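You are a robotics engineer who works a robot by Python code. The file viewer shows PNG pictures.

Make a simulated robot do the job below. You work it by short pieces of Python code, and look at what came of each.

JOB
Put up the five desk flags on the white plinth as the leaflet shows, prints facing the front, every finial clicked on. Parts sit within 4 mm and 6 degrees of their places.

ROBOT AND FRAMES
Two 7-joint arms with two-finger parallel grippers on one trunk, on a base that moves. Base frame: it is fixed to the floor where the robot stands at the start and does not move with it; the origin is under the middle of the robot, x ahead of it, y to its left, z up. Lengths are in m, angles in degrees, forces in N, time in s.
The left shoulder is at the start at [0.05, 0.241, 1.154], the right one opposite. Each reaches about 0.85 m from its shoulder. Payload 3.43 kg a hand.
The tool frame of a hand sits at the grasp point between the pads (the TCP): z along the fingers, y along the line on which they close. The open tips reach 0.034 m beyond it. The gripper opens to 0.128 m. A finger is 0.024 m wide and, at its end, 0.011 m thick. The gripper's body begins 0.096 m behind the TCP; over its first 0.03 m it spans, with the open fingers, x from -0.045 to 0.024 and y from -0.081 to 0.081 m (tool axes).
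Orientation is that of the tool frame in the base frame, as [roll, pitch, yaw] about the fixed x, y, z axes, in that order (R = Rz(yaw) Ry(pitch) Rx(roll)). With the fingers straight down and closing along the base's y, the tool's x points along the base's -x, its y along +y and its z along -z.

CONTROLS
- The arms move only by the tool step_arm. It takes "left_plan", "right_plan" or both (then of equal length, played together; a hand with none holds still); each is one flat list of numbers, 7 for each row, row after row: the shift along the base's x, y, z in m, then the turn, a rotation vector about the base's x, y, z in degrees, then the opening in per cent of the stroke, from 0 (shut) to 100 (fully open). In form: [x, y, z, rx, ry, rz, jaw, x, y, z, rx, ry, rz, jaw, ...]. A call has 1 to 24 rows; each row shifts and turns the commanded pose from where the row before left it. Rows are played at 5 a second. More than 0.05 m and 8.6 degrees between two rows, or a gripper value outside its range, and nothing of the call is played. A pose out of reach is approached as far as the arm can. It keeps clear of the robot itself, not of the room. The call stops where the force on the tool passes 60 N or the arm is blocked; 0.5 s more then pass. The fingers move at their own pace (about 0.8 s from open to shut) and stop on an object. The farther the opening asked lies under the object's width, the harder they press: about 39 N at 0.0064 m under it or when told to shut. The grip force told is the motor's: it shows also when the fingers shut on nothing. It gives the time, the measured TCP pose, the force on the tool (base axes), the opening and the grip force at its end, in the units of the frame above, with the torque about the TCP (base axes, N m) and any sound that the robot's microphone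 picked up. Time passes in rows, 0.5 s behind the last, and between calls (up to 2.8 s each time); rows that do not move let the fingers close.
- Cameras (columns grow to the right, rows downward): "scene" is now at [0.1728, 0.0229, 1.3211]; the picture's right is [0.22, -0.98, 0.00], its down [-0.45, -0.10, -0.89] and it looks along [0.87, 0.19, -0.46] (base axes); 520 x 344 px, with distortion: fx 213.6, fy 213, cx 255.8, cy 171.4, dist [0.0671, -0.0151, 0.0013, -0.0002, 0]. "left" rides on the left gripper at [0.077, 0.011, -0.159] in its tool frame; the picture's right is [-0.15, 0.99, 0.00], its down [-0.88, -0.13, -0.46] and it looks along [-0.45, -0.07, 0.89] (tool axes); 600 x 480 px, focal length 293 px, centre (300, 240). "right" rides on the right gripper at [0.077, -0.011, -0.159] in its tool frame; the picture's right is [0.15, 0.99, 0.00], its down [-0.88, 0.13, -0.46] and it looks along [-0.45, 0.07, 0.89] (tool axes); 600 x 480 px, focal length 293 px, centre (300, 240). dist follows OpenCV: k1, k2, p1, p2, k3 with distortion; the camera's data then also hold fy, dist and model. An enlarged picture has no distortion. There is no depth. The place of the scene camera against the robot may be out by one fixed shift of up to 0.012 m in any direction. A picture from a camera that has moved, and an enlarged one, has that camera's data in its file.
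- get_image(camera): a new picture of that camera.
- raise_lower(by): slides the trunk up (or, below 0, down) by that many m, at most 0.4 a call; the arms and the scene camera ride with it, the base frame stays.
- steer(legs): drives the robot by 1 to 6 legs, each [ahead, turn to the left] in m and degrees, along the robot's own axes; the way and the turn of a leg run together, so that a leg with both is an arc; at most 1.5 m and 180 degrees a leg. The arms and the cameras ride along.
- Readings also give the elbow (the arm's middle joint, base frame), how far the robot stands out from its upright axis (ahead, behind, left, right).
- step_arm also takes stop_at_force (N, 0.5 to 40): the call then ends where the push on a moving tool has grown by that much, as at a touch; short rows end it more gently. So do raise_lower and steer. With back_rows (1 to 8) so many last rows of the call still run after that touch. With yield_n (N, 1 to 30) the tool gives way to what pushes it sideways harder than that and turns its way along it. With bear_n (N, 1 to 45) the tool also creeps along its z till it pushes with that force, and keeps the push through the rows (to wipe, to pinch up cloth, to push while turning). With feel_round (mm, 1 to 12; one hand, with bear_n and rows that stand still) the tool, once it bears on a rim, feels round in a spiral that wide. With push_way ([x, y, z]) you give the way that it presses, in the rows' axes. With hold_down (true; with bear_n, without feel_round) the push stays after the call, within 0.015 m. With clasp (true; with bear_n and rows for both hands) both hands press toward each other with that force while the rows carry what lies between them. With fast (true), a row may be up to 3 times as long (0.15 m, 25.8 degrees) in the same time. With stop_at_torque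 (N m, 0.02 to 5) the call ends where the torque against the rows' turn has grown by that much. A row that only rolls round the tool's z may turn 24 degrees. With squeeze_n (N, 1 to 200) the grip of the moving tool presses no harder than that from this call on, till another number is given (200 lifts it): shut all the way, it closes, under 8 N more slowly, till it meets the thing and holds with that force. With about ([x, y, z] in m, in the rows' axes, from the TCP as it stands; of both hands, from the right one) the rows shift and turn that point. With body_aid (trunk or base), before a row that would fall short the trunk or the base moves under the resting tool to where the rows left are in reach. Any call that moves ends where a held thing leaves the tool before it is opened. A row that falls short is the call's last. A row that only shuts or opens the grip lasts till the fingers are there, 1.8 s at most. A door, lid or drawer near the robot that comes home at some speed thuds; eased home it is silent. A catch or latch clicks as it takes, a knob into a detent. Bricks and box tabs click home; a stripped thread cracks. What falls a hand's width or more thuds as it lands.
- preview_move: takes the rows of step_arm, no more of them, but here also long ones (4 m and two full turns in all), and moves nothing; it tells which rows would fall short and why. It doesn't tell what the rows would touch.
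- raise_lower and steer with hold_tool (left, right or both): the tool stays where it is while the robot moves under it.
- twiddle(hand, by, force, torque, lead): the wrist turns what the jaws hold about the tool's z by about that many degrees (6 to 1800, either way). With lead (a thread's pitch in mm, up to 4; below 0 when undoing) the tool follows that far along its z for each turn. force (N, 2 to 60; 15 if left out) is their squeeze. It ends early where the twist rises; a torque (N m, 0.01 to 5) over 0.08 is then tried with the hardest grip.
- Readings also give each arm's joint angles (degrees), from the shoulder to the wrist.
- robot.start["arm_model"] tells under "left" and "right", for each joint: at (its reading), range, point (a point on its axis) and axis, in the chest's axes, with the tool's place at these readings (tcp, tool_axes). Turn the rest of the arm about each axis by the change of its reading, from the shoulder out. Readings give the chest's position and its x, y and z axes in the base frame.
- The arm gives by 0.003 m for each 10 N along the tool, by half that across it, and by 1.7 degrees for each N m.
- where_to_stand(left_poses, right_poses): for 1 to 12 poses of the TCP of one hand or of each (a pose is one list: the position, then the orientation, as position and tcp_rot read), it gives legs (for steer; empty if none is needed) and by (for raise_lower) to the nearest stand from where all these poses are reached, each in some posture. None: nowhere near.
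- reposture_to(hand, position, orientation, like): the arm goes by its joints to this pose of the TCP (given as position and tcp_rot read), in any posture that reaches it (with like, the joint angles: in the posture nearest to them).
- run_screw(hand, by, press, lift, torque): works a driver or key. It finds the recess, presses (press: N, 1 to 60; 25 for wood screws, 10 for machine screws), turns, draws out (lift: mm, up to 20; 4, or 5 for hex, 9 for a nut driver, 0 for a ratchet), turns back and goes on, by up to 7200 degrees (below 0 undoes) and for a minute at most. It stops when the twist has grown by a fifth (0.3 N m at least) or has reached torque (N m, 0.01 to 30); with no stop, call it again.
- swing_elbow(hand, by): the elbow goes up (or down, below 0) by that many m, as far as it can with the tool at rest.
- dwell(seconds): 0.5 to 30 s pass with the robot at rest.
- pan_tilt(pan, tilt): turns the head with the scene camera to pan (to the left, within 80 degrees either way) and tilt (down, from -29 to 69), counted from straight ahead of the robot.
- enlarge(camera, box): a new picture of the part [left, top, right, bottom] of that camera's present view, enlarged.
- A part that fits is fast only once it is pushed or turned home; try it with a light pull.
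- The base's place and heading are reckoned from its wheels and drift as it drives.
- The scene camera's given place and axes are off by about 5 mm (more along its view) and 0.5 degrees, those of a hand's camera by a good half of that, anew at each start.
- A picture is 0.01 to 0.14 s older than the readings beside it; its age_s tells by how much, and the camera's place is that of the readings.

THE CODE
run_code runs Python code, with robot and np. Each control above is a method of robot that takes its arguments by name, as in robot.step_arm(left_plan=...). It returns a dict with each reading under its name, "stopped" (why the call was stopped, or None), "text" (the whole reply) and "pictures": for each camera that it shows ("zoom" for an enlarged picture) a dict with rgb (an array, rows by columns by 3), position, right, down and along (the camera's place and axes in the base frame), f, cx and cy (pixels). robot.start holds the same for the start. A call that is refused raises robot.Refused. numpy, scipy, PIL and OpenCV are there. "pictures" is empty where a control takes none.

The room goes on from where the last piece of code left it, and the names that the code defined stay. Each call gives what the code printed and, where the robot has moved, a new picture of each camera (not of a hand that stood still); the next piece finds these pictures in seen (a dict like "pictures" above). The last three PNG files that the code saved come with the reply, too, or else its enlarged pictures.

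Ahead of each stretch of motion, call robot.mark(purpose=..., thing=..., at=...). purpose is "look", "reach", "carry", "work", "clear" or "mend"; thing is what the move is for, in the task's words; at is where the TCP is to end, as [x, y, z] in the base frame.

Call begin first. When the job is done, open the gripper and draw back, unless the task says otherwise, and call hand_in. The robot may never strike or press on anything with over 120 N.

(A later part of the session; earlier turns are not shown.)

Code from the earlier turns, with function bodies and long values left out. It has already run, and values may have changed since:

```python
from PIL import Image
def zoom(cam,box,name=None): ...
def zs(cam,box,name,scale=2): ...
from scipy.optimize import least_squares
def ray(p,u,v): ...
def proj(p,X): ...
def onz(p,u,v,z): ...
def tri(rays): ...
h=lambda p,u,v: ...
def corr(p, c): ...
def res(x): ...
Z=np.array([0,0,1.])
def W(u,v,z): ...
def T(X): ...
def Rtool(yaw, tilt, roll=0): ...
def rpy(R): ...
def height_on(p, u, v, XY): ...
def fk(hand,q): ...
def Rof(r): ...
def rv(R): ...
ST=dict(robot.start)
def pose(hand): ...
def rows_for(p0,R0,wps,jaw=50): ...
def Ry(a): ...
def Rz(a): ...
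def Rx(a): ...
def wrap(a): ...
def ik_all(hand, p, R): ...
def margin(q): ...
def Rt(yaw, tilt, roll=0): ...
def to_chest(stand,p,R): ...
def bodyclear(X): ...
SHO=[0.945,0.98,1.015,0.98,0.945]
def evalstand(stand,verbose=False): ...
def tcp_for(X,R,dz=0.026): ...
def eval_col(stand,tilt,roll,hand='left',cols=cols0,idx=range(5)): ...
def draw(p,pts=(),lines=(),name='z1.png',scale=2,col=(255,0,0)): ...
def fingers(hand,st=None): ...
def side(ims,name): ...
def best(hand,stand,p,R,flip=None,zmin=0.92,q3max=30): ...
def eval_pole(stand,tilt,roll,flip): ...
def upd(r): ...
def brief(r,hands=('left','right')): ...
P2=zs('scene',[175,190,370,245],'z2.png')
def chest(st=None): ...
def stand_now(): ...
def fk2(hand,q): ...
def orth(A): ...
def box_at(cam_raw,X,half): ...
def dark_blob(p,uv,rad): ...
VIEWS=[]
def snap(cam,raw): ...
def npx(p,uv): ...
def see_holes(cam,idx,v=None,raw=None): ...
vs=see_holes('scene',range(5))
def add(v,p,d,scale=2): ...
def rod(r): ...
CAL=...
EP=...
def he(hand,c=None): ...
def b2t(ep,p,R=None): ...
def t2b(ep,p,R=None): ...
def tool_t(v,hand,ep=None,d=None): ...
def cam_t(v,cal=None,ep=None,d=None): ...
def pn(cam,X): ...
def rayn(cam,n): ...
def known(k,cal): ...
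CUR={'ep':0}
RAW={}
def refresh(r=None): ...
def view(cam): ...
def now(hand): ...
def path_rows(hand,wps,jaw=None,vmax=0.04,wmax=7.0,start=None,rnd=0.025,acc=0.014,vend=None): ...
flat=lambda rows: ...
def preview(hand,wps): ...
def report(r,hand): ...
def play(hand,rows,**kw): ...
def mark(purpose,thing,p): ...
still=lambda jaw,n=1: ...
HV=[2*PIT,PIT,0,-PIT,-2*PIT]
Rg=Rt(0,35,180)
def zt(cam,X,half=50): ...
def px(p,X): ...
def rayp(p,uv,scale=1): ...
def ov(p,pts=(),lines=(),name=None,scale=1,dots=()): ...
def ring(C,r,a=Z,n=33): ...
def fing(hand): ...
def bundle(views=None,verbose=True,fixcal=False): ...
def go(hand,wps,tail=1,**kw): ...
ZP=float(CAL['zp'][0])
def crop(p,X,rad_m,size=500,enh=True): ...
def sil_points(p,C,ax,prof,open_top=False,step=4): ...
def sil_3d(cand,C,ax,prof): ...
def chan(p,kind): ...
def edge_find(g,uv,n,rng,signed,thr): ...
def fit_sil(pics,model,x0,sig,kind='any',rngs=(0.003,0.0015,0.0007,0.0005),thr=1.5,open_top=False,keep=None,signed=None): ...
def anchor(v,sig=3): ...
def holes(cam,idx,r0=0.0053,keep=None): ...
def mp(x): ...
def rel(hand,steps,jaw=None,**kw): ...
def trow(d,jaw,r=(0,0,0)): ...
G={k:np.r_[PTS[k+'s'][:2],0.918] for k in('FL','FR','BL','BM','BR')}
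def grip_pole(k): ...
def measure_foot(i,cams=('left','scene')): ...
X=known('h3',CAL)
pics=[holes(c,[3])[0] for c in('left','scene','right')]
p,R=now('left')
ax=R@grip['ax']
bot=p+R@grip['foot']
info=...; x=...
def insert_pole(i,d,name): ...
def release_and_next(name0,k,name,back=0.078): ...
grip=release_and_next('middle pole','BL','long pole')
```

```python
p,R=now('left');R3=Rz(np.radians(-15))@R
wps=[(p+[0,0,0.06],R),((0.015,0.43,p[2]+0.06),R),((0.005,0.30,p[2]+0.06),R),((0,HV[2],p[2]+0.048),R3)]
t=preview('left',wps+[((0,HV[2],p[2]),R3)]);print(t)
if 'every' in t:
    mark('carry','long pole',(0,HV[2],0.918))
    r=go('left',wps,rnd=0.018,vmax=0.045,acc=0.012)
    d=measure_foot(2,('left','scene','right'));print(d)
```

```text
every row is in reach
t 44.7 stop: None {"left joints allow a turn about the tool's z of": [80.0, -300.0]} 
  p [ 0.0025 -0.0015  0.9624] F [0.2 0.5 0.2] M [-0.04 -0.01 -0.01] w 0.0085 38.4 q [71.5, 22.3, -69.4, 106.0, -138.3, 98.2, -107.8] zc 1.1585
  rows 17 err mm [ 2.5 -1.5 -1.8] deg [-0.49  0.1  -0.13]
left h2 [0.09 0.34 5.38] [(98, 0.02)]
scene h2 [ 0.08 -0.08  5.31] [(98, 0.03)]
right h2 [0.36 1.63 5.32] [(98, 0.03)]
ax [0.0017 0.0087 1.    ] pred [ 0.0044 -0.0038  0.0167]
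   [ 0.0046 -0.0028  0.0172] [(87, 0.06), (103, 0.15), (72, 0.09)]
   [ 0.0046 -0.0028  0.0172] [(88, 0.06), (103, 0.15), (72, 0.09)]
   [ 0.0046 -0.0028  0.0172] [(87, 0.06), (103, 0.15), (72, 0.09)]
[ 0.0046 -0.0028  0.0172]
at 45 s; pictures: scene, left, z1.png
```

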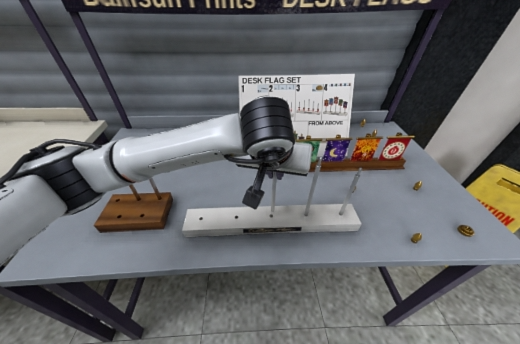

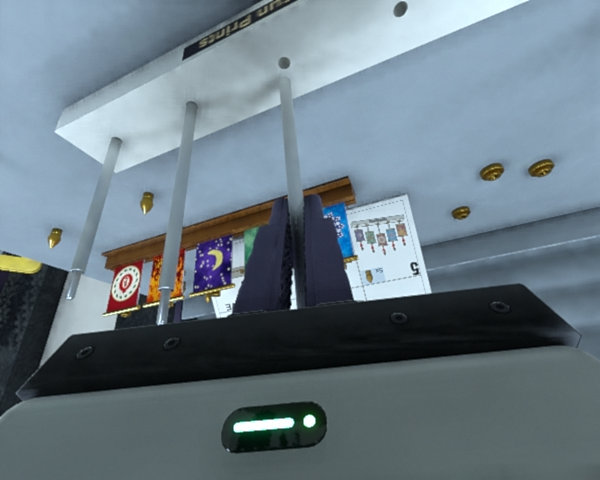

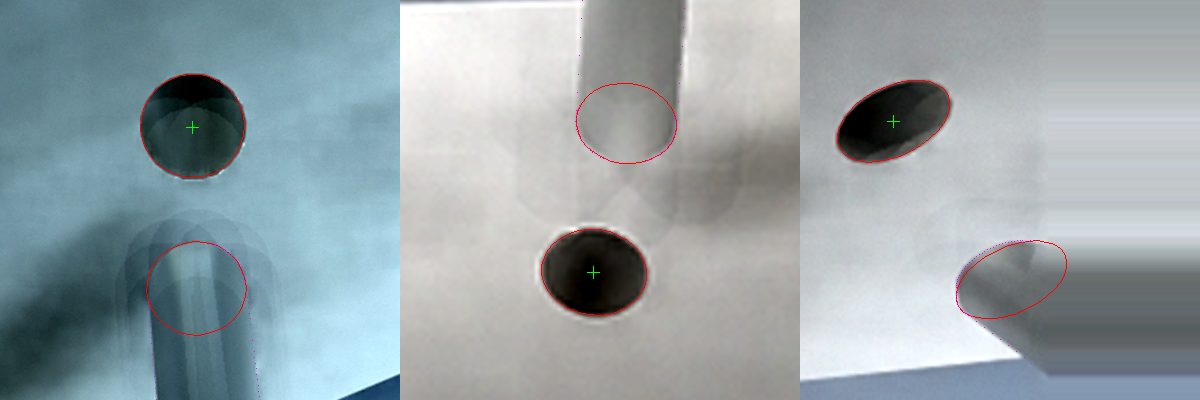

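```python
def insert_pole(i,d,name):
    X=known('h%d'%i,CAL);p1,R1_=now('left');foot=R1_.T@(X+d-p1);ax=R1_@grip['ax']
    w=np.cross(ax,Z);w=w if np.linalg.norm(w)>0.004 else w*0
    d=p1+rod(w)@R1_@foot-X
    mark('work',name,p1-d+[0,0,-0.03])
    h1=(d[2]-0.004)/3;w=np.degrees(w)
    r=rel('left',[(-d[0]*.6,-d[1]*.6,-h1,*(w*.6)),(-d[0]*.4,-d[1]*.4,-h1,*(w*.4)),(0,0,-h1)]+[(0,0,-0.003)]*3+[(0,0,-0.005)]*5+[(0,0,-0.003)]*3,stop_at_force=6)
    p,R=now('left');print('foot',p+R@foot-X);return p+R@foot-X
f=insert_pole(2,d,'long pole into the centre hole')
```

```text
t 48.1 stop: stopped in row 14 (left hand): the force on the tool changed by as much as was asked; the commanded pose now lies on the row's line, as far along as the tool got {"left joints allow a turn about the tool's z of": [100.0, -300.0], 'stopped in row 14 (left hand)': "the force on the tool changed by as much as was asked; the commanded pose now lies on the row's line, as far along as the tool got"} 
  p [-0.0034 -0.0008  0.9167] F [ 1.9 -0.7  1.2] M [-0.08 -0.19  0.01] w 0.0085 39.1 q [70.1, 23.5, -76.4, 106.2, -141.0, 93.2, -103.8] zc 1.1583
foot [-0.0005  0.0001 -0.0285]
at 48 s; pictures: scene, left
```

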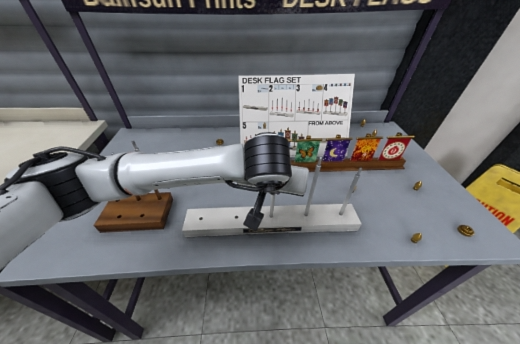

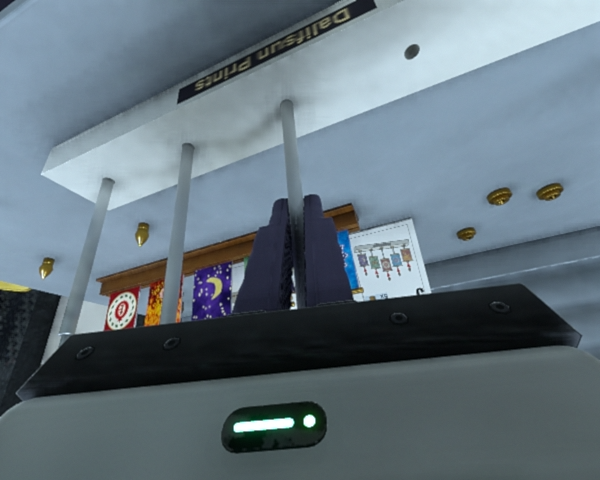

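```python
def release_and_next(name0,k,name,back=0.078,ease=(0,0,0)):
    p,R=now('left');mark('clear',name0,p-back*R[:,2]);p=p+ease
    r=play('left',(trow(ease,0) if np.any(ease) else [])+still(22,3)+path_rows('left',[(p-back*R[:,2],R,22)],vmax=0.03,vend=0.025,start=(p,R)))
    mark('reach',name,G[k]);pre=G[k]-0.085*Rg[:,2]
    wps=[(pre+[-0.025,-0.03,0],Rg,22),(pre,Rg),(G[k],Rg)]
    print(preview('left',wps))
    r=go('left',wps,vmax=0.045,acc=0.025,rnd=0.025,vend=0.006)
    p,R=now('left');e=p-G[k]
    if r['stopped'] or abs(e[1])>0.002 or abs(e[0])>0.004: print('check');return None
    r=play('left',still(0,1));p,R=now('left')
    return dict(p=p,R=R,ax=R.T@Z,foot=R.T@(np.r_[G[k][0]+0.0015,p[1],ZP-0.0295]-p))
grip=release_and_next('long pole','BR','middle pole',ease=(0.002,0,0))
def pole_top(i,cams=('scene',),show=True):
    pass
b=zt('scene',[0,-0.09,0.93],75)
ov(b,[known('h%d'%i,CAL)+[0,0,h] for i,hh in((2,0.22),(3,0.185),(4,0.15)) for h in(0,hh,hh+0.023)],name='z1.png',scale=2)
```

```text
t 50.3 stop: None {"left joints allow a turn about the tool's z of": [90.0, -280.0]} 
  p [-0.0476  0.0121  0.9776] F [ 0.2 -0.4 -0.3] M [0.02 0.03 0.02] w 0.0276 0.1 q [78.7, 24.6, -76.3, 116.4, -131.3, 101.5, -96.5] zc 1.1598
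every row is in reach
t 52.9 stop: None {"left joints allow a turn about the tool's z of": [50.0, -330.0]} 
  p [0.082  0.3291 0.9191] F [0.1 0.3 0.3] M [-0.01  0.   -0.01] w 0.0276 0.2 q [65.2, 74.4, -70.5, 112.9, -127.5, 68.6, -119.9] zc 1.1597
  rows 13 err mm [ 3.1 -0.8  1.1] deg [-0.26 -0.13 -0.09]
t 53.9 stop: None {'left_mean force': [-0.02, 0.2, -0.22], 'right_mean force': [0.4, 0.15, 0.1], "left joints allow a turn about the tool's z of": [50.0, -330.0]} 
  p [0.0818 0.3292 0.9191] F [ 0.3  0.5 -0.4] M [0.14 0.   0.04] w 0.0087 38.7 q [65.2, 74.2, -70.5, 113.0, -127.9, 69.1, -119.3] zc 1.1597
at 54 s; pictures: scene, left, z1.png
```

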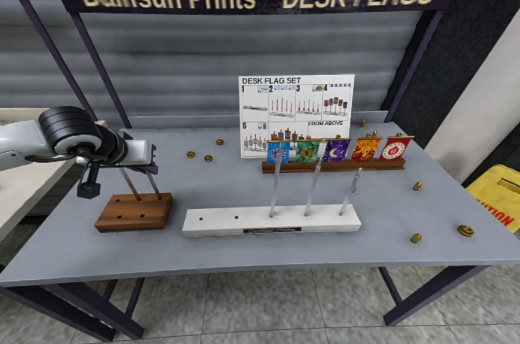

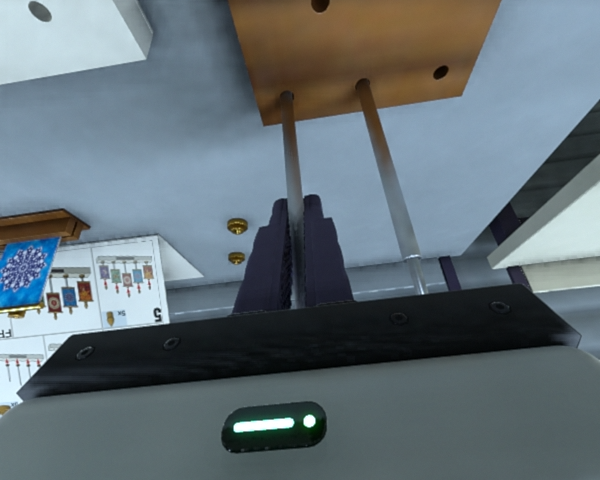

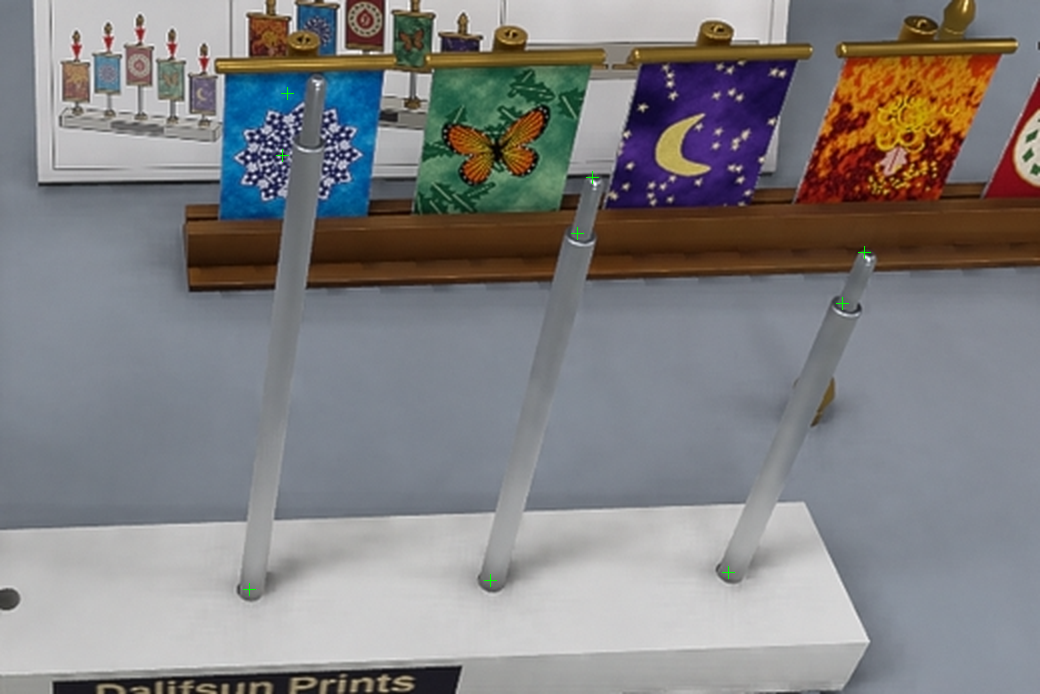

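```python
p,R=now('left');R2=Rz(np.radians(-5))@R
wps=[(p+[0,0,0.058],R),((0.05,0.27,p[2]+0.058),R),((-0.001,HV[1],p[2]+0.047),R2)]
t=preview('left',wps+[((0,HV[1],p[2]),R2)]);print(t)
if 'every' in t:
    mark('carry','middle pole',(0,HV[1],0.918))
    r=go('left',wps,rnd=0.018,vmax=0.04,acc=0.012)
    d=measure_foot(1,('left','scene'));print(d)
```

```text
every row is in reach
t 56.5 stop: None {"left joints allow a turn about the tool's z of": [90.0, -290.0]} 
  p [-0.0019  0.0988  0.9653] F [ 0.1 -0.2 -0.6] M [-0.02  0.01  0.02] w 0.0087 38.6 q [75.9, 38.6, -74.1, 119.0, -131.8, 98.8, -96.5] zc 1.1585
  rows 12 err mm [-0.9  0.8 -0.8] deg [-0.3   0.25 -0.3 ]
left h1 [ 0.3  -0.32  5.46] [(71, 0.03)]
scene h1 [ 0.03 -0.05  5.25] [(98, 0.06)]
ax [0.0044 0.0051 1.    ] pred [-0.0041  0.0004  0.0166]
   [-0.0041  0.0002  0.017 ] [(123, 0.03), (92, 0.07)]
   [-0.0041  0.0002  0.017 ] [(123, 0.03), (92, 0.07)]
   [-0.0041  0.0002  0.017 ] [(123, 0.03), (92, 0.07)]
[-0.0041  0.0002  0.017 ]
at 57 s; pictures: scene, left, z1.png
```

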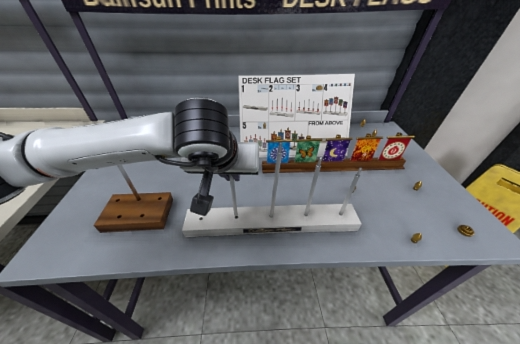

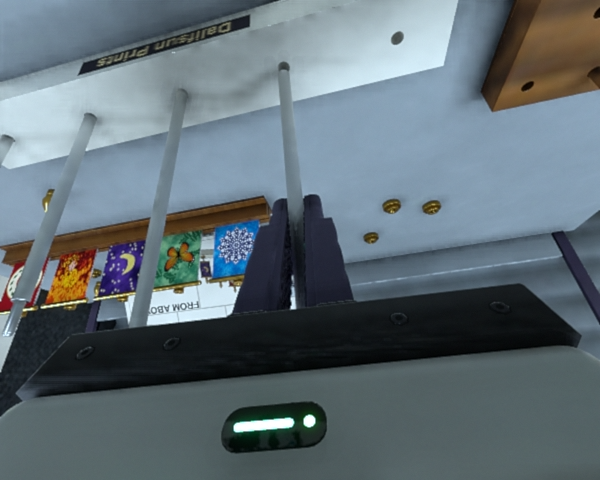

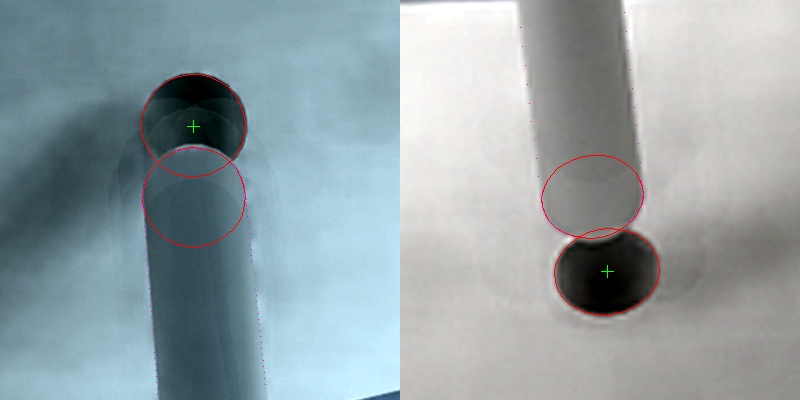

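```python
f=insert_pole(1,d+[-0.0002,0,0],'middle pole into the second hole')
```

```text
t 59.7 stop: stopped in row 14 (left hand): the force on the tool changed by as much as was asked; the commanded pose now lies on the row's line, as far along as the tool got {"left joints allow a turn about the tool's z of": [110.0, -290.0], 'stopped in row 14 (left hand)': "the force on the tool changed by as much as was asked; the commanded pose now lies on the row's line, as far along as the tool got"} 
  p [0.0007 0.0966 0.9192] F [ 0.4 -0.5  1. ] M [ 0.02 -0.03  0.02] w 0.0087 39.2 q [71.7, 38.4, -78.5, 117.6, -138.3, 94.5, -94.9] zc 1.1584
foot [-0.     -0.0012 -0.029 ]
at 60 s; pictures: scene, left
```

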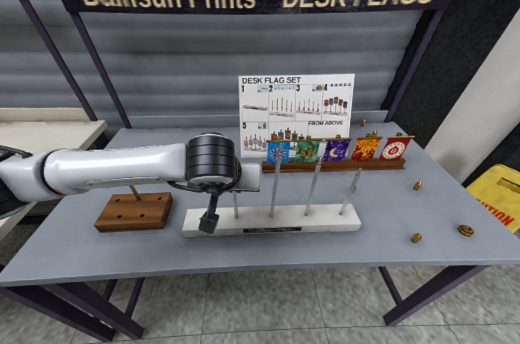

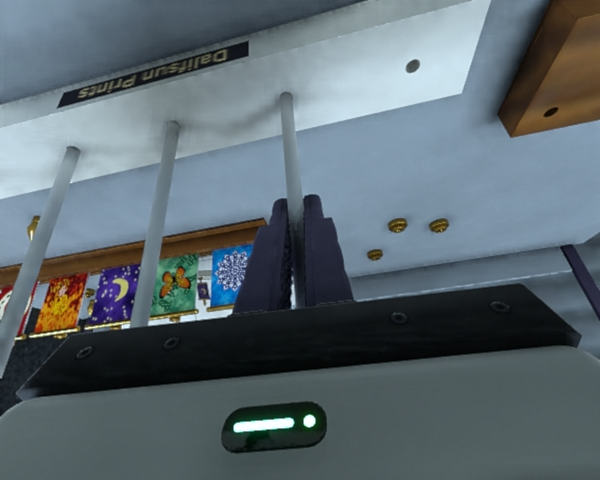

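```python
holes('left',[0]);anchor(view('left'),2);p,R=now('left');print(p)
e=np.r_[0.0015-p[0],HV[1]-p[1],0];print(e)
grip=release_and_next('middle pole','BM','short pole',ease=e)
if grip:
    p,R=now('left');R1h=Rz(np.radians(5))@R
    wps=[(p+[0,0,0.058],R),((0.055,0.33,p[2]+0.058),R),((0.0,HV[0],p[2]+0.049),R1h)]
    t=preview('left',wps+[((0,HV[0],p[2]),R1h)]);print(t)
b=zt('scene',[0,-0.05,0.93],85)
ov(b,[known('h%d'%i,CAL)+[0,0,h] for i,hh in((1,0.185),(2,0.22),(3,0.185),(4,0.15)) for h in(0,hh,hh+0.023)],name='z1.png',scale=2)
```

```text
left h0 [-0.02 -0.77  5.39] [(98, 0.02)]
[0.0006 0.0972 0.9194]
[0.0009 0.0008 0.    ]
t 62.2 stop: None {"left joints allow a turn about the tool's z of": [90.0, -270.0]} 
  p [-0.0422  0.1003  0.9823] F [ 0.2 -1.   0.2] M [0.01 0.02 0.  ] w 0.0278 0.0 q [81.4, 38.0, -76.7, 126.2, -126.7, 103.8, -88.9] zc 1.155
every row is in reach
t 64.8 stop: None {"left joints allow a turn about the tool's z of": [40.0, -300.0]} 
  p [0.0768 0.391  0.9184] F [ 0.   0.1 -0.4] M [0.02 0.03 0.02] w 0.0278 0.1 q [67.4, 83.9, -74.9, 111.9, -122.4, 60.4, -126.9] zc 1.1598
  rows 12 err mm [-2.   1.1  0.4] deg [-0.06 -0.04 -0.04]
t 65.5 stop: None {'left_mean force': [0.1, -0.48, 0.08], 'right_mean force': [0.41, 0.03, -0.07], "left joints allow a turn about the tool's z of": [40.0, -300.0]} 
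  p [0.0763 0.3921 0.9176] F [ 0.1 -0.9 -0.5] M [-0.09 -0.    0.  ] w 0.0088 39.1 q [67.3, 84.0, -74.9, 111.9, -122.4, 60.4, -126.8] zc 1.1597
every row is in reach
at 66 s; pictures: scene, left, z1.png
```

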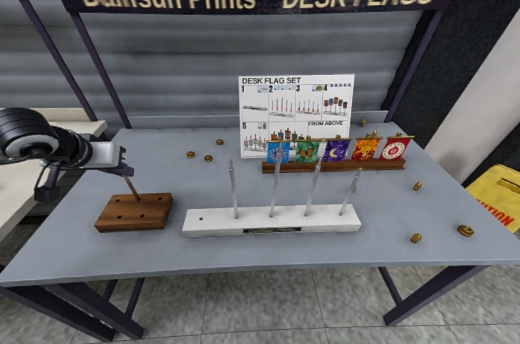

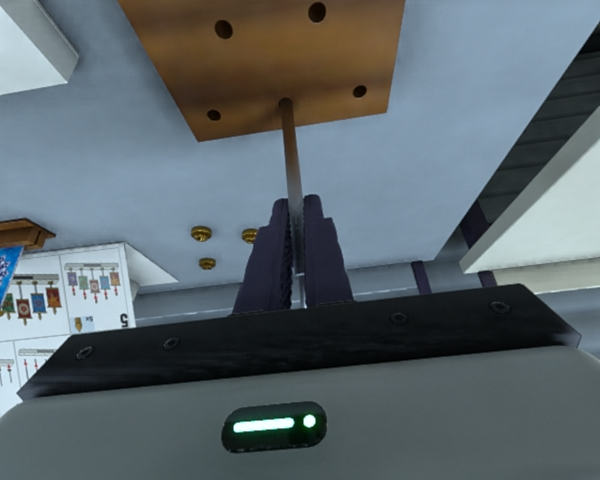

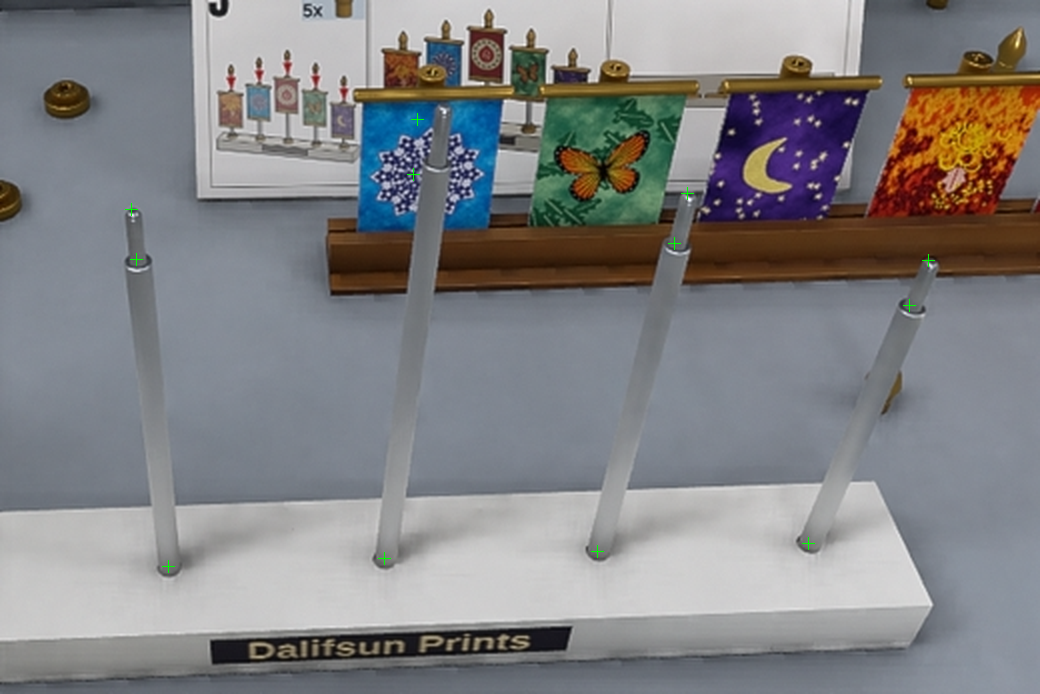

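```python
mark('carry','short pole',(0,HV[0],0.918))
r=go('left',wps,rnd=0.018,vmax=0.04,acc=0.012)
d=measure_foot(0,('left','scene'));print(d)
```

```text
t 68.2 stop: None {"left joints allow a turn about the tool's z of": [90.0, -280.0]} 
  p [0.0028 0.1941 0.9665] F [ 0.   0.1 -0.6] M [-0.01 -0.03  0.  ] w 0.0088 38.6 q [78.2, 53.5, -75.8, 125.7, -128.3, 97.9, -92.2] zc 1.1561
  rows 11 err mm [ 2.8 -1.9 -0.1] deg [-0.07 -0.02  0.03]
left h0 [ 0.12 -0.19  5.39] [(98, 0.02)]
scene h0 [ 0.26 -0.    5.31] [(98, 0.02)]
ax [-0.0004  0.0011  1.    ] pred [ 0.0067 -0.0017  0.0193]
   [ 0.0056 -0.002   0.0192] [(138, 0.03), (128, 0.05)]
   [ 0.0056 -0.002   0.0192] [(137, 0.03), (128, 0.05)]
   [ 0.0056 -0.002   0.0192] [(138, 0.03), (128, 0.05)]
[ 0.0056 -0.002   0.0192]
at 68 s; pictures: scene, left, z1.png
```

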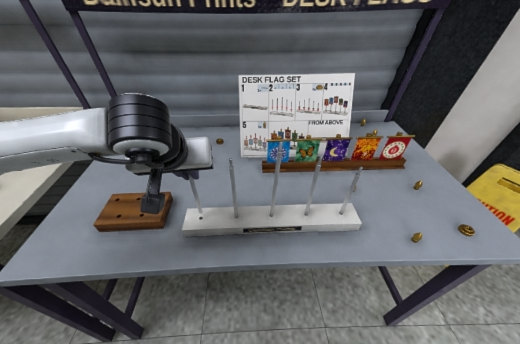

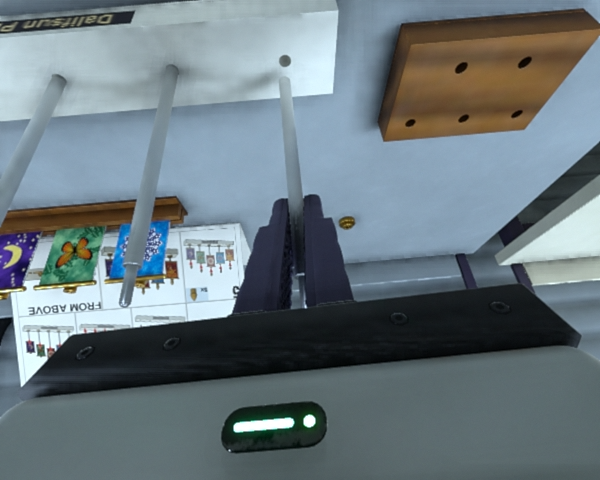

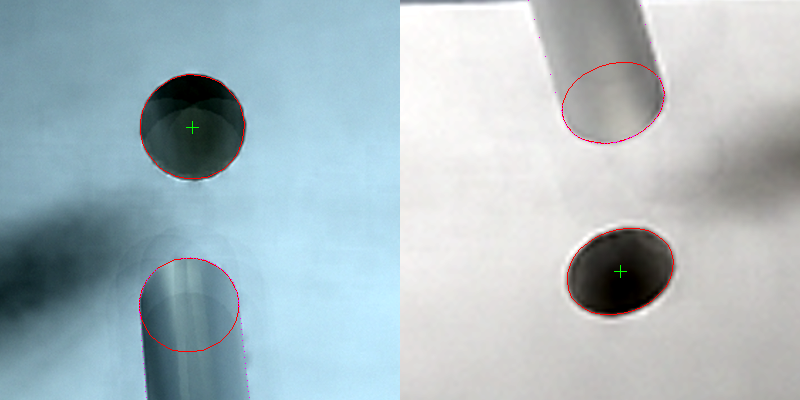

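```python
f=insert_pole(0,d,'short pole into the left end hole')
```

```text
t 71.5 stop: stopped in row 14 (left hand): the force on the tool changed by as much as was asked; the commanded pose now lies on the row's line, as far along as the tool got {"left joints allow a turn about the tool's z of": [90.0, -290.0], 'stopped in row 14 (left hand)': "the force on the tool changed by as much as was asked; the commanded pose now lies on the row's line, as far along as the tool got"} 
  p [-0.0043  0.1954  0.9176] F [0.  0.4 0.2] M [ 0.04 -0.06  0.02] w 0.0088 39.1 q [72.6, 54.0, -79.9, 126.5, -135.7, 94.0, -89.2] zc 1.156
foot [-0.0011 -0.0002 -0.0297]
at 71 s; pictures: scene, left
```

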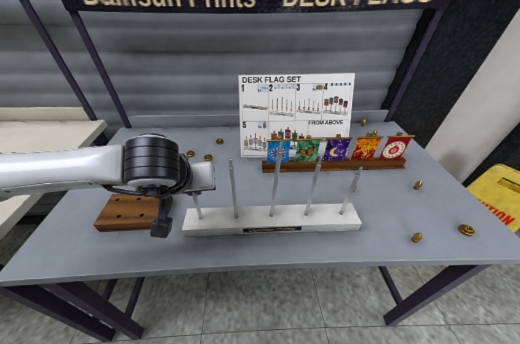

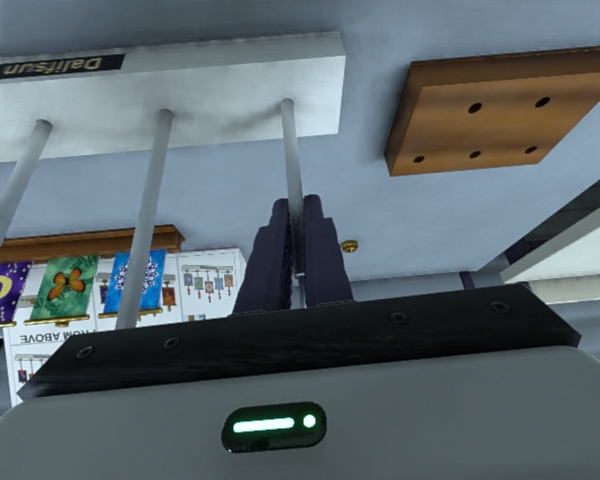

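```python
import os,glob
fs=sorted(glob.glob('*_left.png'));print(fs[-8:])
ims=[]
for fn,bx in((fs[-6],(40,225,160,321)),(fs[-5],(30,250,150,346))):
    ims.append(Image.open(fn).crop(bx).resize((600,480),Image.LANCZOS))
side(ims,'z1.png');print(Image.open(fs[-6]).info)
```

```text
[]
Traceback (most recent call last):
  File "code59", line 5, in <module>
    for fn,bx in((fs[-6],(40,225,160,321)),(fs[-5],(30,250,150,346))):
                  ~~^^^^
IndexError: list index out of range
at 71 s; pictures: none, as the robot has not moved
```

```python
print(os.getcwd(),sorted(os.listdir('.'))[-12:])
```

```text
/workdir/runs/start0 ['.link', '.mark', '.new', '.shown', 'now.json', 'pics', 'printed.txt', 'z1.png', 'z2.png', 'z3.png']
at 71 s; pictures: none, as the robot has not moved
```

```python
fs=sorted(glob.glob('pics/*left*.png'));print(fs[-8:])
ims=[]
for fn,bx in((fs[-5],(40,225,160,321)),(fs[-4],(30,250,150,346))):
    ims.append(Image.open(fn).crop(bx).resize((600,480),Image.LANCZOS))
side(ims,'z1.png')
```

```text
['pics/188_left.png', 'pics/191_left.png', 'pics/194_left.png', 'pics/195_left.png', 'pics/206_left.png', 'pics/209_left.png', 'pics/212_left.png', 'pics/215_left.png']
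at 71 s; pictures: z1.png
```

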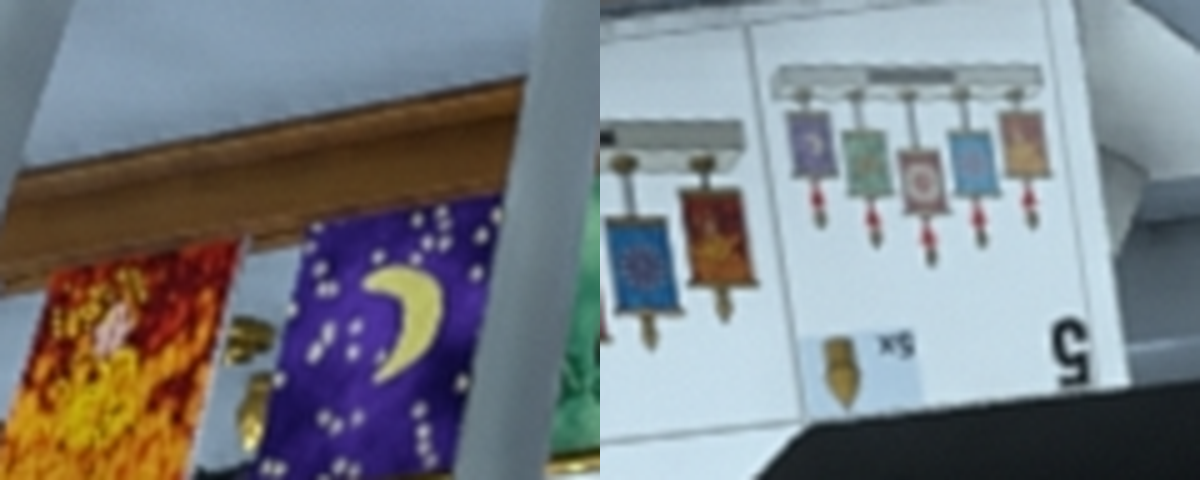

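```python
ZT=ZP-0.035
def onz_t(ray_,z): o,d=ray_; return o+d*(z-o[2])/d[2]
w=[x for x in VIEWS if x['cam']=='left' and x['st']['t']==59.7][0]
c5=onz_t(rayn(cam_t(w),np.array([89-300,293-240])/293.3),ZT+0.006);print('col5',c5)
vsn=view('scene');raw=RAW['scene']
def sc_t(u,v,z):
    o,d=ray(raw,u,v);A=np.array([raw['right'],raw['down'],raw['along']]);n=A@d;return onz_t(rayn(cam_t(vsn),n[:2]/n[2]),z)
COL={'c1':np.array([0.341,0.290,ZT]),'c2':np.array([0.314,0.217,ZT]),'c3':sc_t(219.5,142,ZT+.006),'c4':sc_t(465.5,230,ZT+.006),'c5':c5}
for k in COL: COL[k][2]=ZT
print(COL)
def collar_prof(x): return [(0,x[0]),(x[1],x[0]),(x[1]+1e-5,x[2]),(x[3],x[2])]
pics=[zt('scene',COL['c4'],43),zt('right',COL['c4'],50)]
x,info=fit_sil(pics,lambda x:(COL['c4']+x[:3],Z,collar_prof(x[3:])),[0,0,0,0.017,0.008,0.011,0.015],[.005,.005,.002,.003,.003,.003,.003],kind='gold',rngs=(0.008,0.005,0.003,0.0015,0.0007),thr=2);print(x,info)
pl=zt('left',COL['c1'],50)
side([ov(crop(q,COL['c4']+[0,0,.007],0.028,400,False),dots=q['dots']) for q in pics]+[ov(crop(pl,COL['c1']+[0,0,.007],0.028,400,False),[COL['c1']])],'z1.png')
```

```text
col5 [ 0.3805 -0.4557  0.7667]
{'c1': array([0.341 , 0.29  , 0.7607]), 'c2': array([0.314 , 0.217 , 0.7607]), 'c3': array([0.4174, 0.1828, 0.7607]), 'c4': array([-0.0426, -0.5225,  0.7607]), 'c5': array([ 0.3805, -0.4557,  0.7607])}
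[ 0.0013 -0.0048 -0.0014  0.0157  0.0085  0.0101  0.0143] [(161, 0.11), (110, 0.1)]
at 71 s; pictures: z1.png
```

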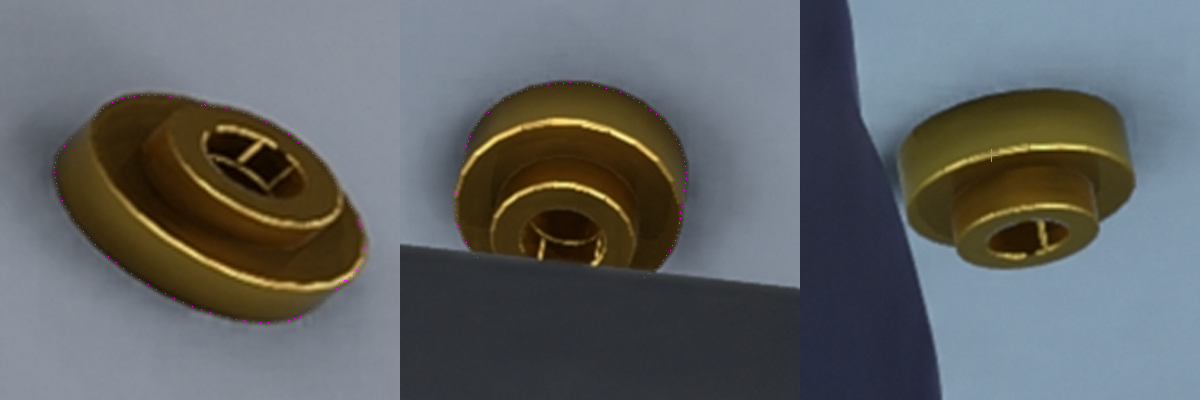

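```python
COL['c4']=COL['c4']+[0.0013,-0.0048,0]
def arc(st,L,turn):
    a=np.radians(turn);ph=np.radians(st[2]);ch=L*np.sinc(a/2/np.pi)
    return (round(st[0]+ch*np.cos(ph+a/2),3),round(st[1]+ch*np.sin(ph+a/2),3),st[2]+turn,st[3])
sA=(-0.537,0.092,-16.5,1.156)
def ev(hand,st,tilt,roll,picks,poles,flip):
    pk=[max((round(best(hand,st,tcp_for([c[0],c[1],0.765],Rt(y,tilt,roll)),Rt(y,tilt,roll),flip)[0]),y) for y in ys) for c,ys in picks]
    pl=[]
    for i in poles:
        ys=[-30,-15,0,15,30]+([-60,-90] if i==0 else [])+([60,90] if i==4 else [])
        pl.append(max((round(min(best(hand,st,tcp_for([0,HV[i],z],Rt(y,tilt,roll)),Rt(y,tilt,roll),flip)[0] for z in(0.80,0.9,SHO[i]+0.045))),y) for y in ys))
    return pk,pl
for tilt in(35,42):
  for L,turn in[(0.09,0),(0.12,0),(0.09,-8),(0.12,-8),(0.09,-15),(0.12,-15)]:
    for zc in(1.156,1.08):
        st=arc(sA,L,turn)[:3]+(zc,)
        print(tilt,L,turn,zc,ev('left',st,tilt,180,[(COL[k],(-20,0,20)) for k in('c1','c2','c3')],range(4),1),'R',ev('right',st,35,180,[(COL['c4'],(-40,-20,0))],(3,4),-1))
```

```text
35 0.09 0 1.156 ([(42, 20), (41, 0), (-99, 20)], [(23, -90), (23, 30), (27, 15), (28, -15)]) R ([(48, -20)], [(31, -30), (40, 60)])
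35 0.09 0 1.08 ([(43, 20), (44, 0), (-99, 20)], [(19, -90), (22, 30), (24, 15), (31, -30)]) R ([(40, -20)], [(31, -30), (40, 60)])
35 0.12 0 1.156 ([(40, 0), (35, 20), (20, 0)], [(19, -90), (17, 30), (22, 30), (26, -15)]) R ([(46, 0)], [(28, -30), (36, 60)])
35 0.12 0 1.08 ([(40, 20), (41, 0), (32, 0)], [(16, -90), (17, 30), (18, 30), (22, -30)]) R ([(39, 0)], [(22, -30), (37, 60)])
35 0.09 -8 1.156 ([(38, 20), (36, 0), (21, 0)], [(20, -90), (15, 30), (25, 30), (29, -15)]) R ([(49, 0)], [(33, 30), (50, 60)])
35 0.09 -8 1.08 ([(34, 20), (38, 20), (31, 0)], [(15, -90), (15, 30), (23, 15), (28, 0)]) R ([(43, 0)], [(33, 30), (43, 60)])
35 0.12 -8 1.156 ([(33, 20), (34, 20), (40, 0)], [(15, -90), (10, 30), (24, 30), (26, 0)]) R ([(48, -20)], [(29, -15), (46, 60)])
35 0.12 -8 1.08 ([(29, 20), (35, 20), (44, 20)], [(15, -90), (10, 30), (19, 30), (25, 0)]) R ([(41, 0)], [(27, 30), (44, 60)])
35 0.09 -15 1.156 ([(28, 0), (31, 20), (36, 0)], [(17, -90), (8, 30), (23, 30), (28, 0)]) R ([(54, 0)], [(41, 30), (47, 60)])
35 0.09 -15 1.08 ([(24, 20), (27, 20), (42, 20)], [(14, -90), (8, 30), (18, 30), (28, 0)]) R ([(48, 0)], [(40, 30), (43, 30)])
35 0.12 -15 1.156 ([(26, 0), (27, 20), (43, 20)], [(13, -90), (3, 30), (21, 30), (25, 15)]) R ([(52, 0)], [(34, 30), (50, 60)])
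35 0.12 -15 1.08 ([(23, 20), (24, 20), (41, 20)], [(6, -90), (3, 30), (17, 30), (25, 15)]) R ([(46, 0)], [(34, 30), (44, 60)])
42 0.09 0 1.156 ([(34, 0), (32, -20), (-99, 20)], [(24, -90), (20, 30), (22, 15), (23, -15)]) R ([(48, -20)], [(31, -30), (40, 60)])
42 0.09 0 1.08 ([(38, 0), (33, 20), (30, 0)], [(21, -90), (21, 30), (18, 30), (26, -15)]) R ([(40, -20)], [(31, -30), (40, 60)])
42 0.12 0 1.156 ([(29, 20), (33, -20), (37, 0)], [(20, -90), (18, 30), (16, 30), (23, -15)]) R ([(46, 0)], [(28, -30), (36, 60)])
42 0.12 0 1.08 ([(33, 0), (32, -20), (43, 0)], [(20, -90), (10, 30), (12, 30), (16, 0)]) R ([(39, 0)], [(22, -30), (37, 60)])
42 0.09 -8 1.156 ([(29, 20), (28, 20), (37, 0)], [(21, -90), (15, 30), (21, 15), (24, 0)]) R ([(49, 0)], [(33, 30), (50, 60)])
42 0.09 -8 1.08 ([(31, 20), (31, 20), (44, 0)], [(18, -90), (14, 30), (22, 15), (24, 0)]) R ([(43, 0)], [(33, 30), (43, 60)])
42 0.12 -8 1.156 ([(24, 20), (26, -20), (38, 0)], [(17, -90), (10, 30), (20, 30), (22, 0)]) R ([(48, -20)], [(29, -15), (46, 60)])
42 0.12 -8 1.08 ([(29, 20), (29, 20), (41, 0)], [(16, -90), (9, 30), (15, 30), (18, 0)]) R ([(41, 0)], [(27, 30), (44, 60)])
42 0.09 -15 1.156 ([(25, 20), (24, 20), (38, 20)], [(19, -90), (9, 30), (18, 30), (22, 15)]) R ([(54, 0)], [(41, 30), (47, 60)])
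42 0.09 -15 1.08 ([(22, 0), (28, 20), (38, 20)], [(15, -90), (7, 30), (18, 30), (26, 0)]) R ([(48, 0)], [(40, 30), (43, 30)])
42 0.12 -15 1.156 ([(21, 20), (21, 20), (34, 0)], [(15, -90), (4, 30), (18, 30), (21, 0)]) R ([(52, 0)], [(34, 30), (50, 60)])
42 0.12 -15 1.08 ([(22, 0), (23, 20), (35, 20)], [(10, -90), (2, 30), (16, 30), (20, 15)]) R ([(46, 0)], [(34, 30), (44, 60)])
at 71 s; pictures: none, as the robot has not moved
```

```python
p,R=now('left');e=np.array([0.001,0.0004,0]);mark('clear','short pole',p-0.078*R[:,2]);p=p+e
r=play('left',trow(e,0)+still(22,3)+path_rows('left',[(p-0.078*R[:,2],R,22)],vmax=0.03,vend=0.025,start=(p,R)))
mark('reach','collar',(0.30,0.22,0.80))
wps=[((-0.03,0.27,1.02),Rg,22),((0.07,0.34,1.01),Rt(5,35,180),45)]
t=preview('left',wps);print(t)
if 'every' in t:
    r=go('left',wps,acc=0.025,tail=0)
    r=robot.steer(legs=[[0.11,-7]]);refresh(r);report(r,'left');print(r['robot x, y, heading'],r['chest axes'],r['stands out'])
```

```text
t 73.7 stop: None {"left joints allow a turn about the tool's z of": [90.0, -260.0]} 
  p [-0.0472  0.1935  0.9806] F [-0.6 -0.5 -0.1] M [ 0.   -0.02  0.01] w 0.0276 0.0 q [79.0, 53.2, -74.0, 135.2, -125.1, 105.2, -85.2] zc 1.1561
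every row is in reach
t 75.5 stop: None {"left joints allow a turn about the tool's z of": [50.0, -320.0]} 
  p [0.0693 0.3413 1.0114] F [-0.5  0.3 -0.4] M [0.04 0.01 0.  ] w 0.0577 0.0 q [78.2, 75.3, -67.0, 115.2, -117.6, 84.1, -120.7] zc 1.1561
  rows 7 err mm [-0.7  1.3  1.4] deg [-0.06  0.47 -0.13]
t 77.1 stop: None  
  p [0.1924 0.2089 1.0113] F [-0.2 -0.2 -0.5] M [-0.01  0.01 -0.03] w 0.0577 0.0 q [78.1, 75.4, -67.0, 115.5, -117.8, 84.1, -120.4] zc 1.1561
[0.2351, -0.0082, -7.0] [[0.9925, -0.1219, 0.0004], [0.1219, 0.9925, -0.0001], [-0.0004, 0.0001, 1.0]] [0.55, 0.28, 0.602, 0.586]
at 77 s; pictures: scene, right, left
```

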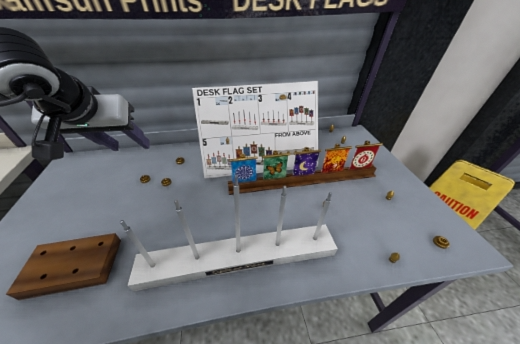

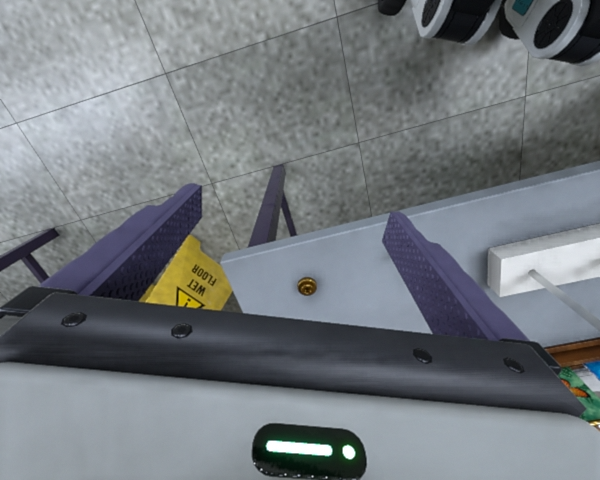

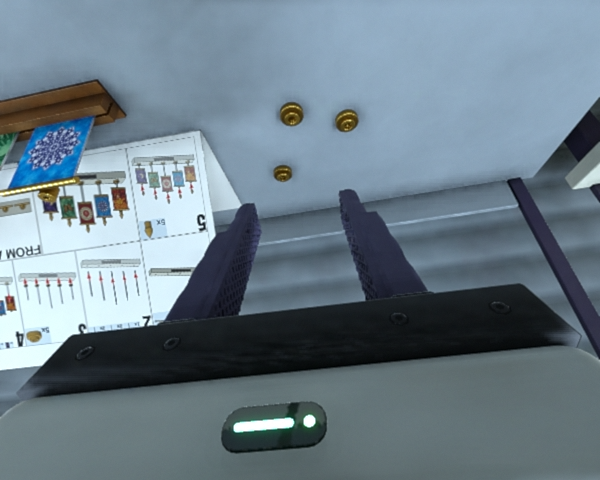

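```python
def fit_lines(p,segs,x0,sig,shift,rngs=(0.004,0.002,0.001,0.0006),thr=1.5,step=0.001):
    """segs: list of (A,B) 3D; shift(x,X)->moved points"""
    g=chan(p,'any');c=cam_t(p['v']);x=np.array(x0,float);Hh,Wd=g.shape[:2]
    X=[];Dn=[]
    for A,B in segs:
        A=np.array(A);B=np.array(B);n=max(2,int(np.linalg.norm(B-A)/step))
        for t in np.linspace(0,1,n): X.append(A+(B-A)*t);Dn.append((B-A)/np.linalg.norm(B-A))
    X=np.array(X);Dn=np.array(Dn);mm=p['f']/((X.mean(0)-c[0])@c[1][:,2])
    for rg in rngs:
        uv=px(p,shift(x,X));d=px(p,shift(x,X+Dn*1e-4))-uv;d/=np.linalg.norm(d,axis=1)[:,None];n=np.c_[d[:,1],-d[:,0]]
        t,ok=edge_find(g,uv,n,max(2.5,rg*mm),0,thr);ok&=(uv[:,0]>5)&(uv[:,0]<Wd-5)&(uv[:,1]>5)&(uv[:,1]<Hh-5);tg=uv+t[:,None]*n
        def f(y):
            e=((px(p,shift(y,X[ok]))-tg[ok])*n[ok]).sum(1)/(mm*max(rg*.2,0.00012));return np.r_[(y-x0)/sig,np.sign(e)*np.sqrt(np.log1p(e*e))]
        x=least_squares(f,x,x_scale=0.001,max_nfev=30).x
    e=((px(p,shift(x,X[ok]))-tg[ok])*n[ok]).sum(1)/mm*1000;p['dots']=shift(x,X[ok])
    return x,(int(ok.sum()),len(ok),round(float(np.median(np.abs(e))),2) if ok.any() else 9)
P2['v']=vs
for k,uv in dict(pFL=(38,411),pBL=(63,297),pBR=(947,266),pFR=(998,374)).items(): print(k,onz_t(rayp(P2,uv,2),ZP))
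CORN={'pFL':(-1,1),'pBL':(1,1),'pBR':(1,-1),'pFR':(-1,-1)}
def known(k,cal):
    if k[0]=='h' and k[1:].isdigit(): return np.array([0,(2-int(k[1]))*cal['pitch'][0],cal['zp'][0]])
    if k in CORN: return np.array([CORN[k][0]*0.035,CORN[k][1]*0.24,cal['zp'][0]])
def new_epoch(head_same=True):
    old=EP[CUR['ep']];A=orth(np.array(ST['chest axes']).T)
    if head_same: off=A@old['A'].T@old['off'];sg=0.0003
    else: off=CUR['sp']-np.array(ST['chest position']);sg=0.001
    EP.append(dict(T=old['T'].copy(),off=off.copy(),off0=off.copy(),sig=sg,A=A));CUR['ep']=len(EP)-1;CUR['views']={}
EP[0]['A']=orth(np.array(vs['st']['chest axes']).T)
new_epoch();print(EP[1],CUR['sp']-np.array(ST['chest position']))
ims=[]
for k in CORN:
    X=known(k,CAL);p=zt('scene',X,43);ims.append(ov(crop(p,X,0.03,300,False),[X]))
side(ims,'z1.png')
```

```text
pFL [-0.0352  0.2393  0.7957]
pBL [0.0353 0.2407 0.7957]
pBR [ 0.0354 -0.2409  0.7957]
pFR [-0.0348 -0.2404  0.7957]
{'T': array([0.6624, 0.0664, 0.2873]), 'off': array([0.1652, 0.0028, 0.1416]), 'off0': array([0.1652, 0.0028, 0.1416]), 'sig': 0.0003, 'A': array([[ 0.9925,  0.1219, -0.0004],
       [-0.1219,  0.9925,  0.0001],
       [ 0.0004, -0.0001,  1.    ]])} [0.165  0.0037 0.1419]
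at 77 s; pictures: z1.png
```

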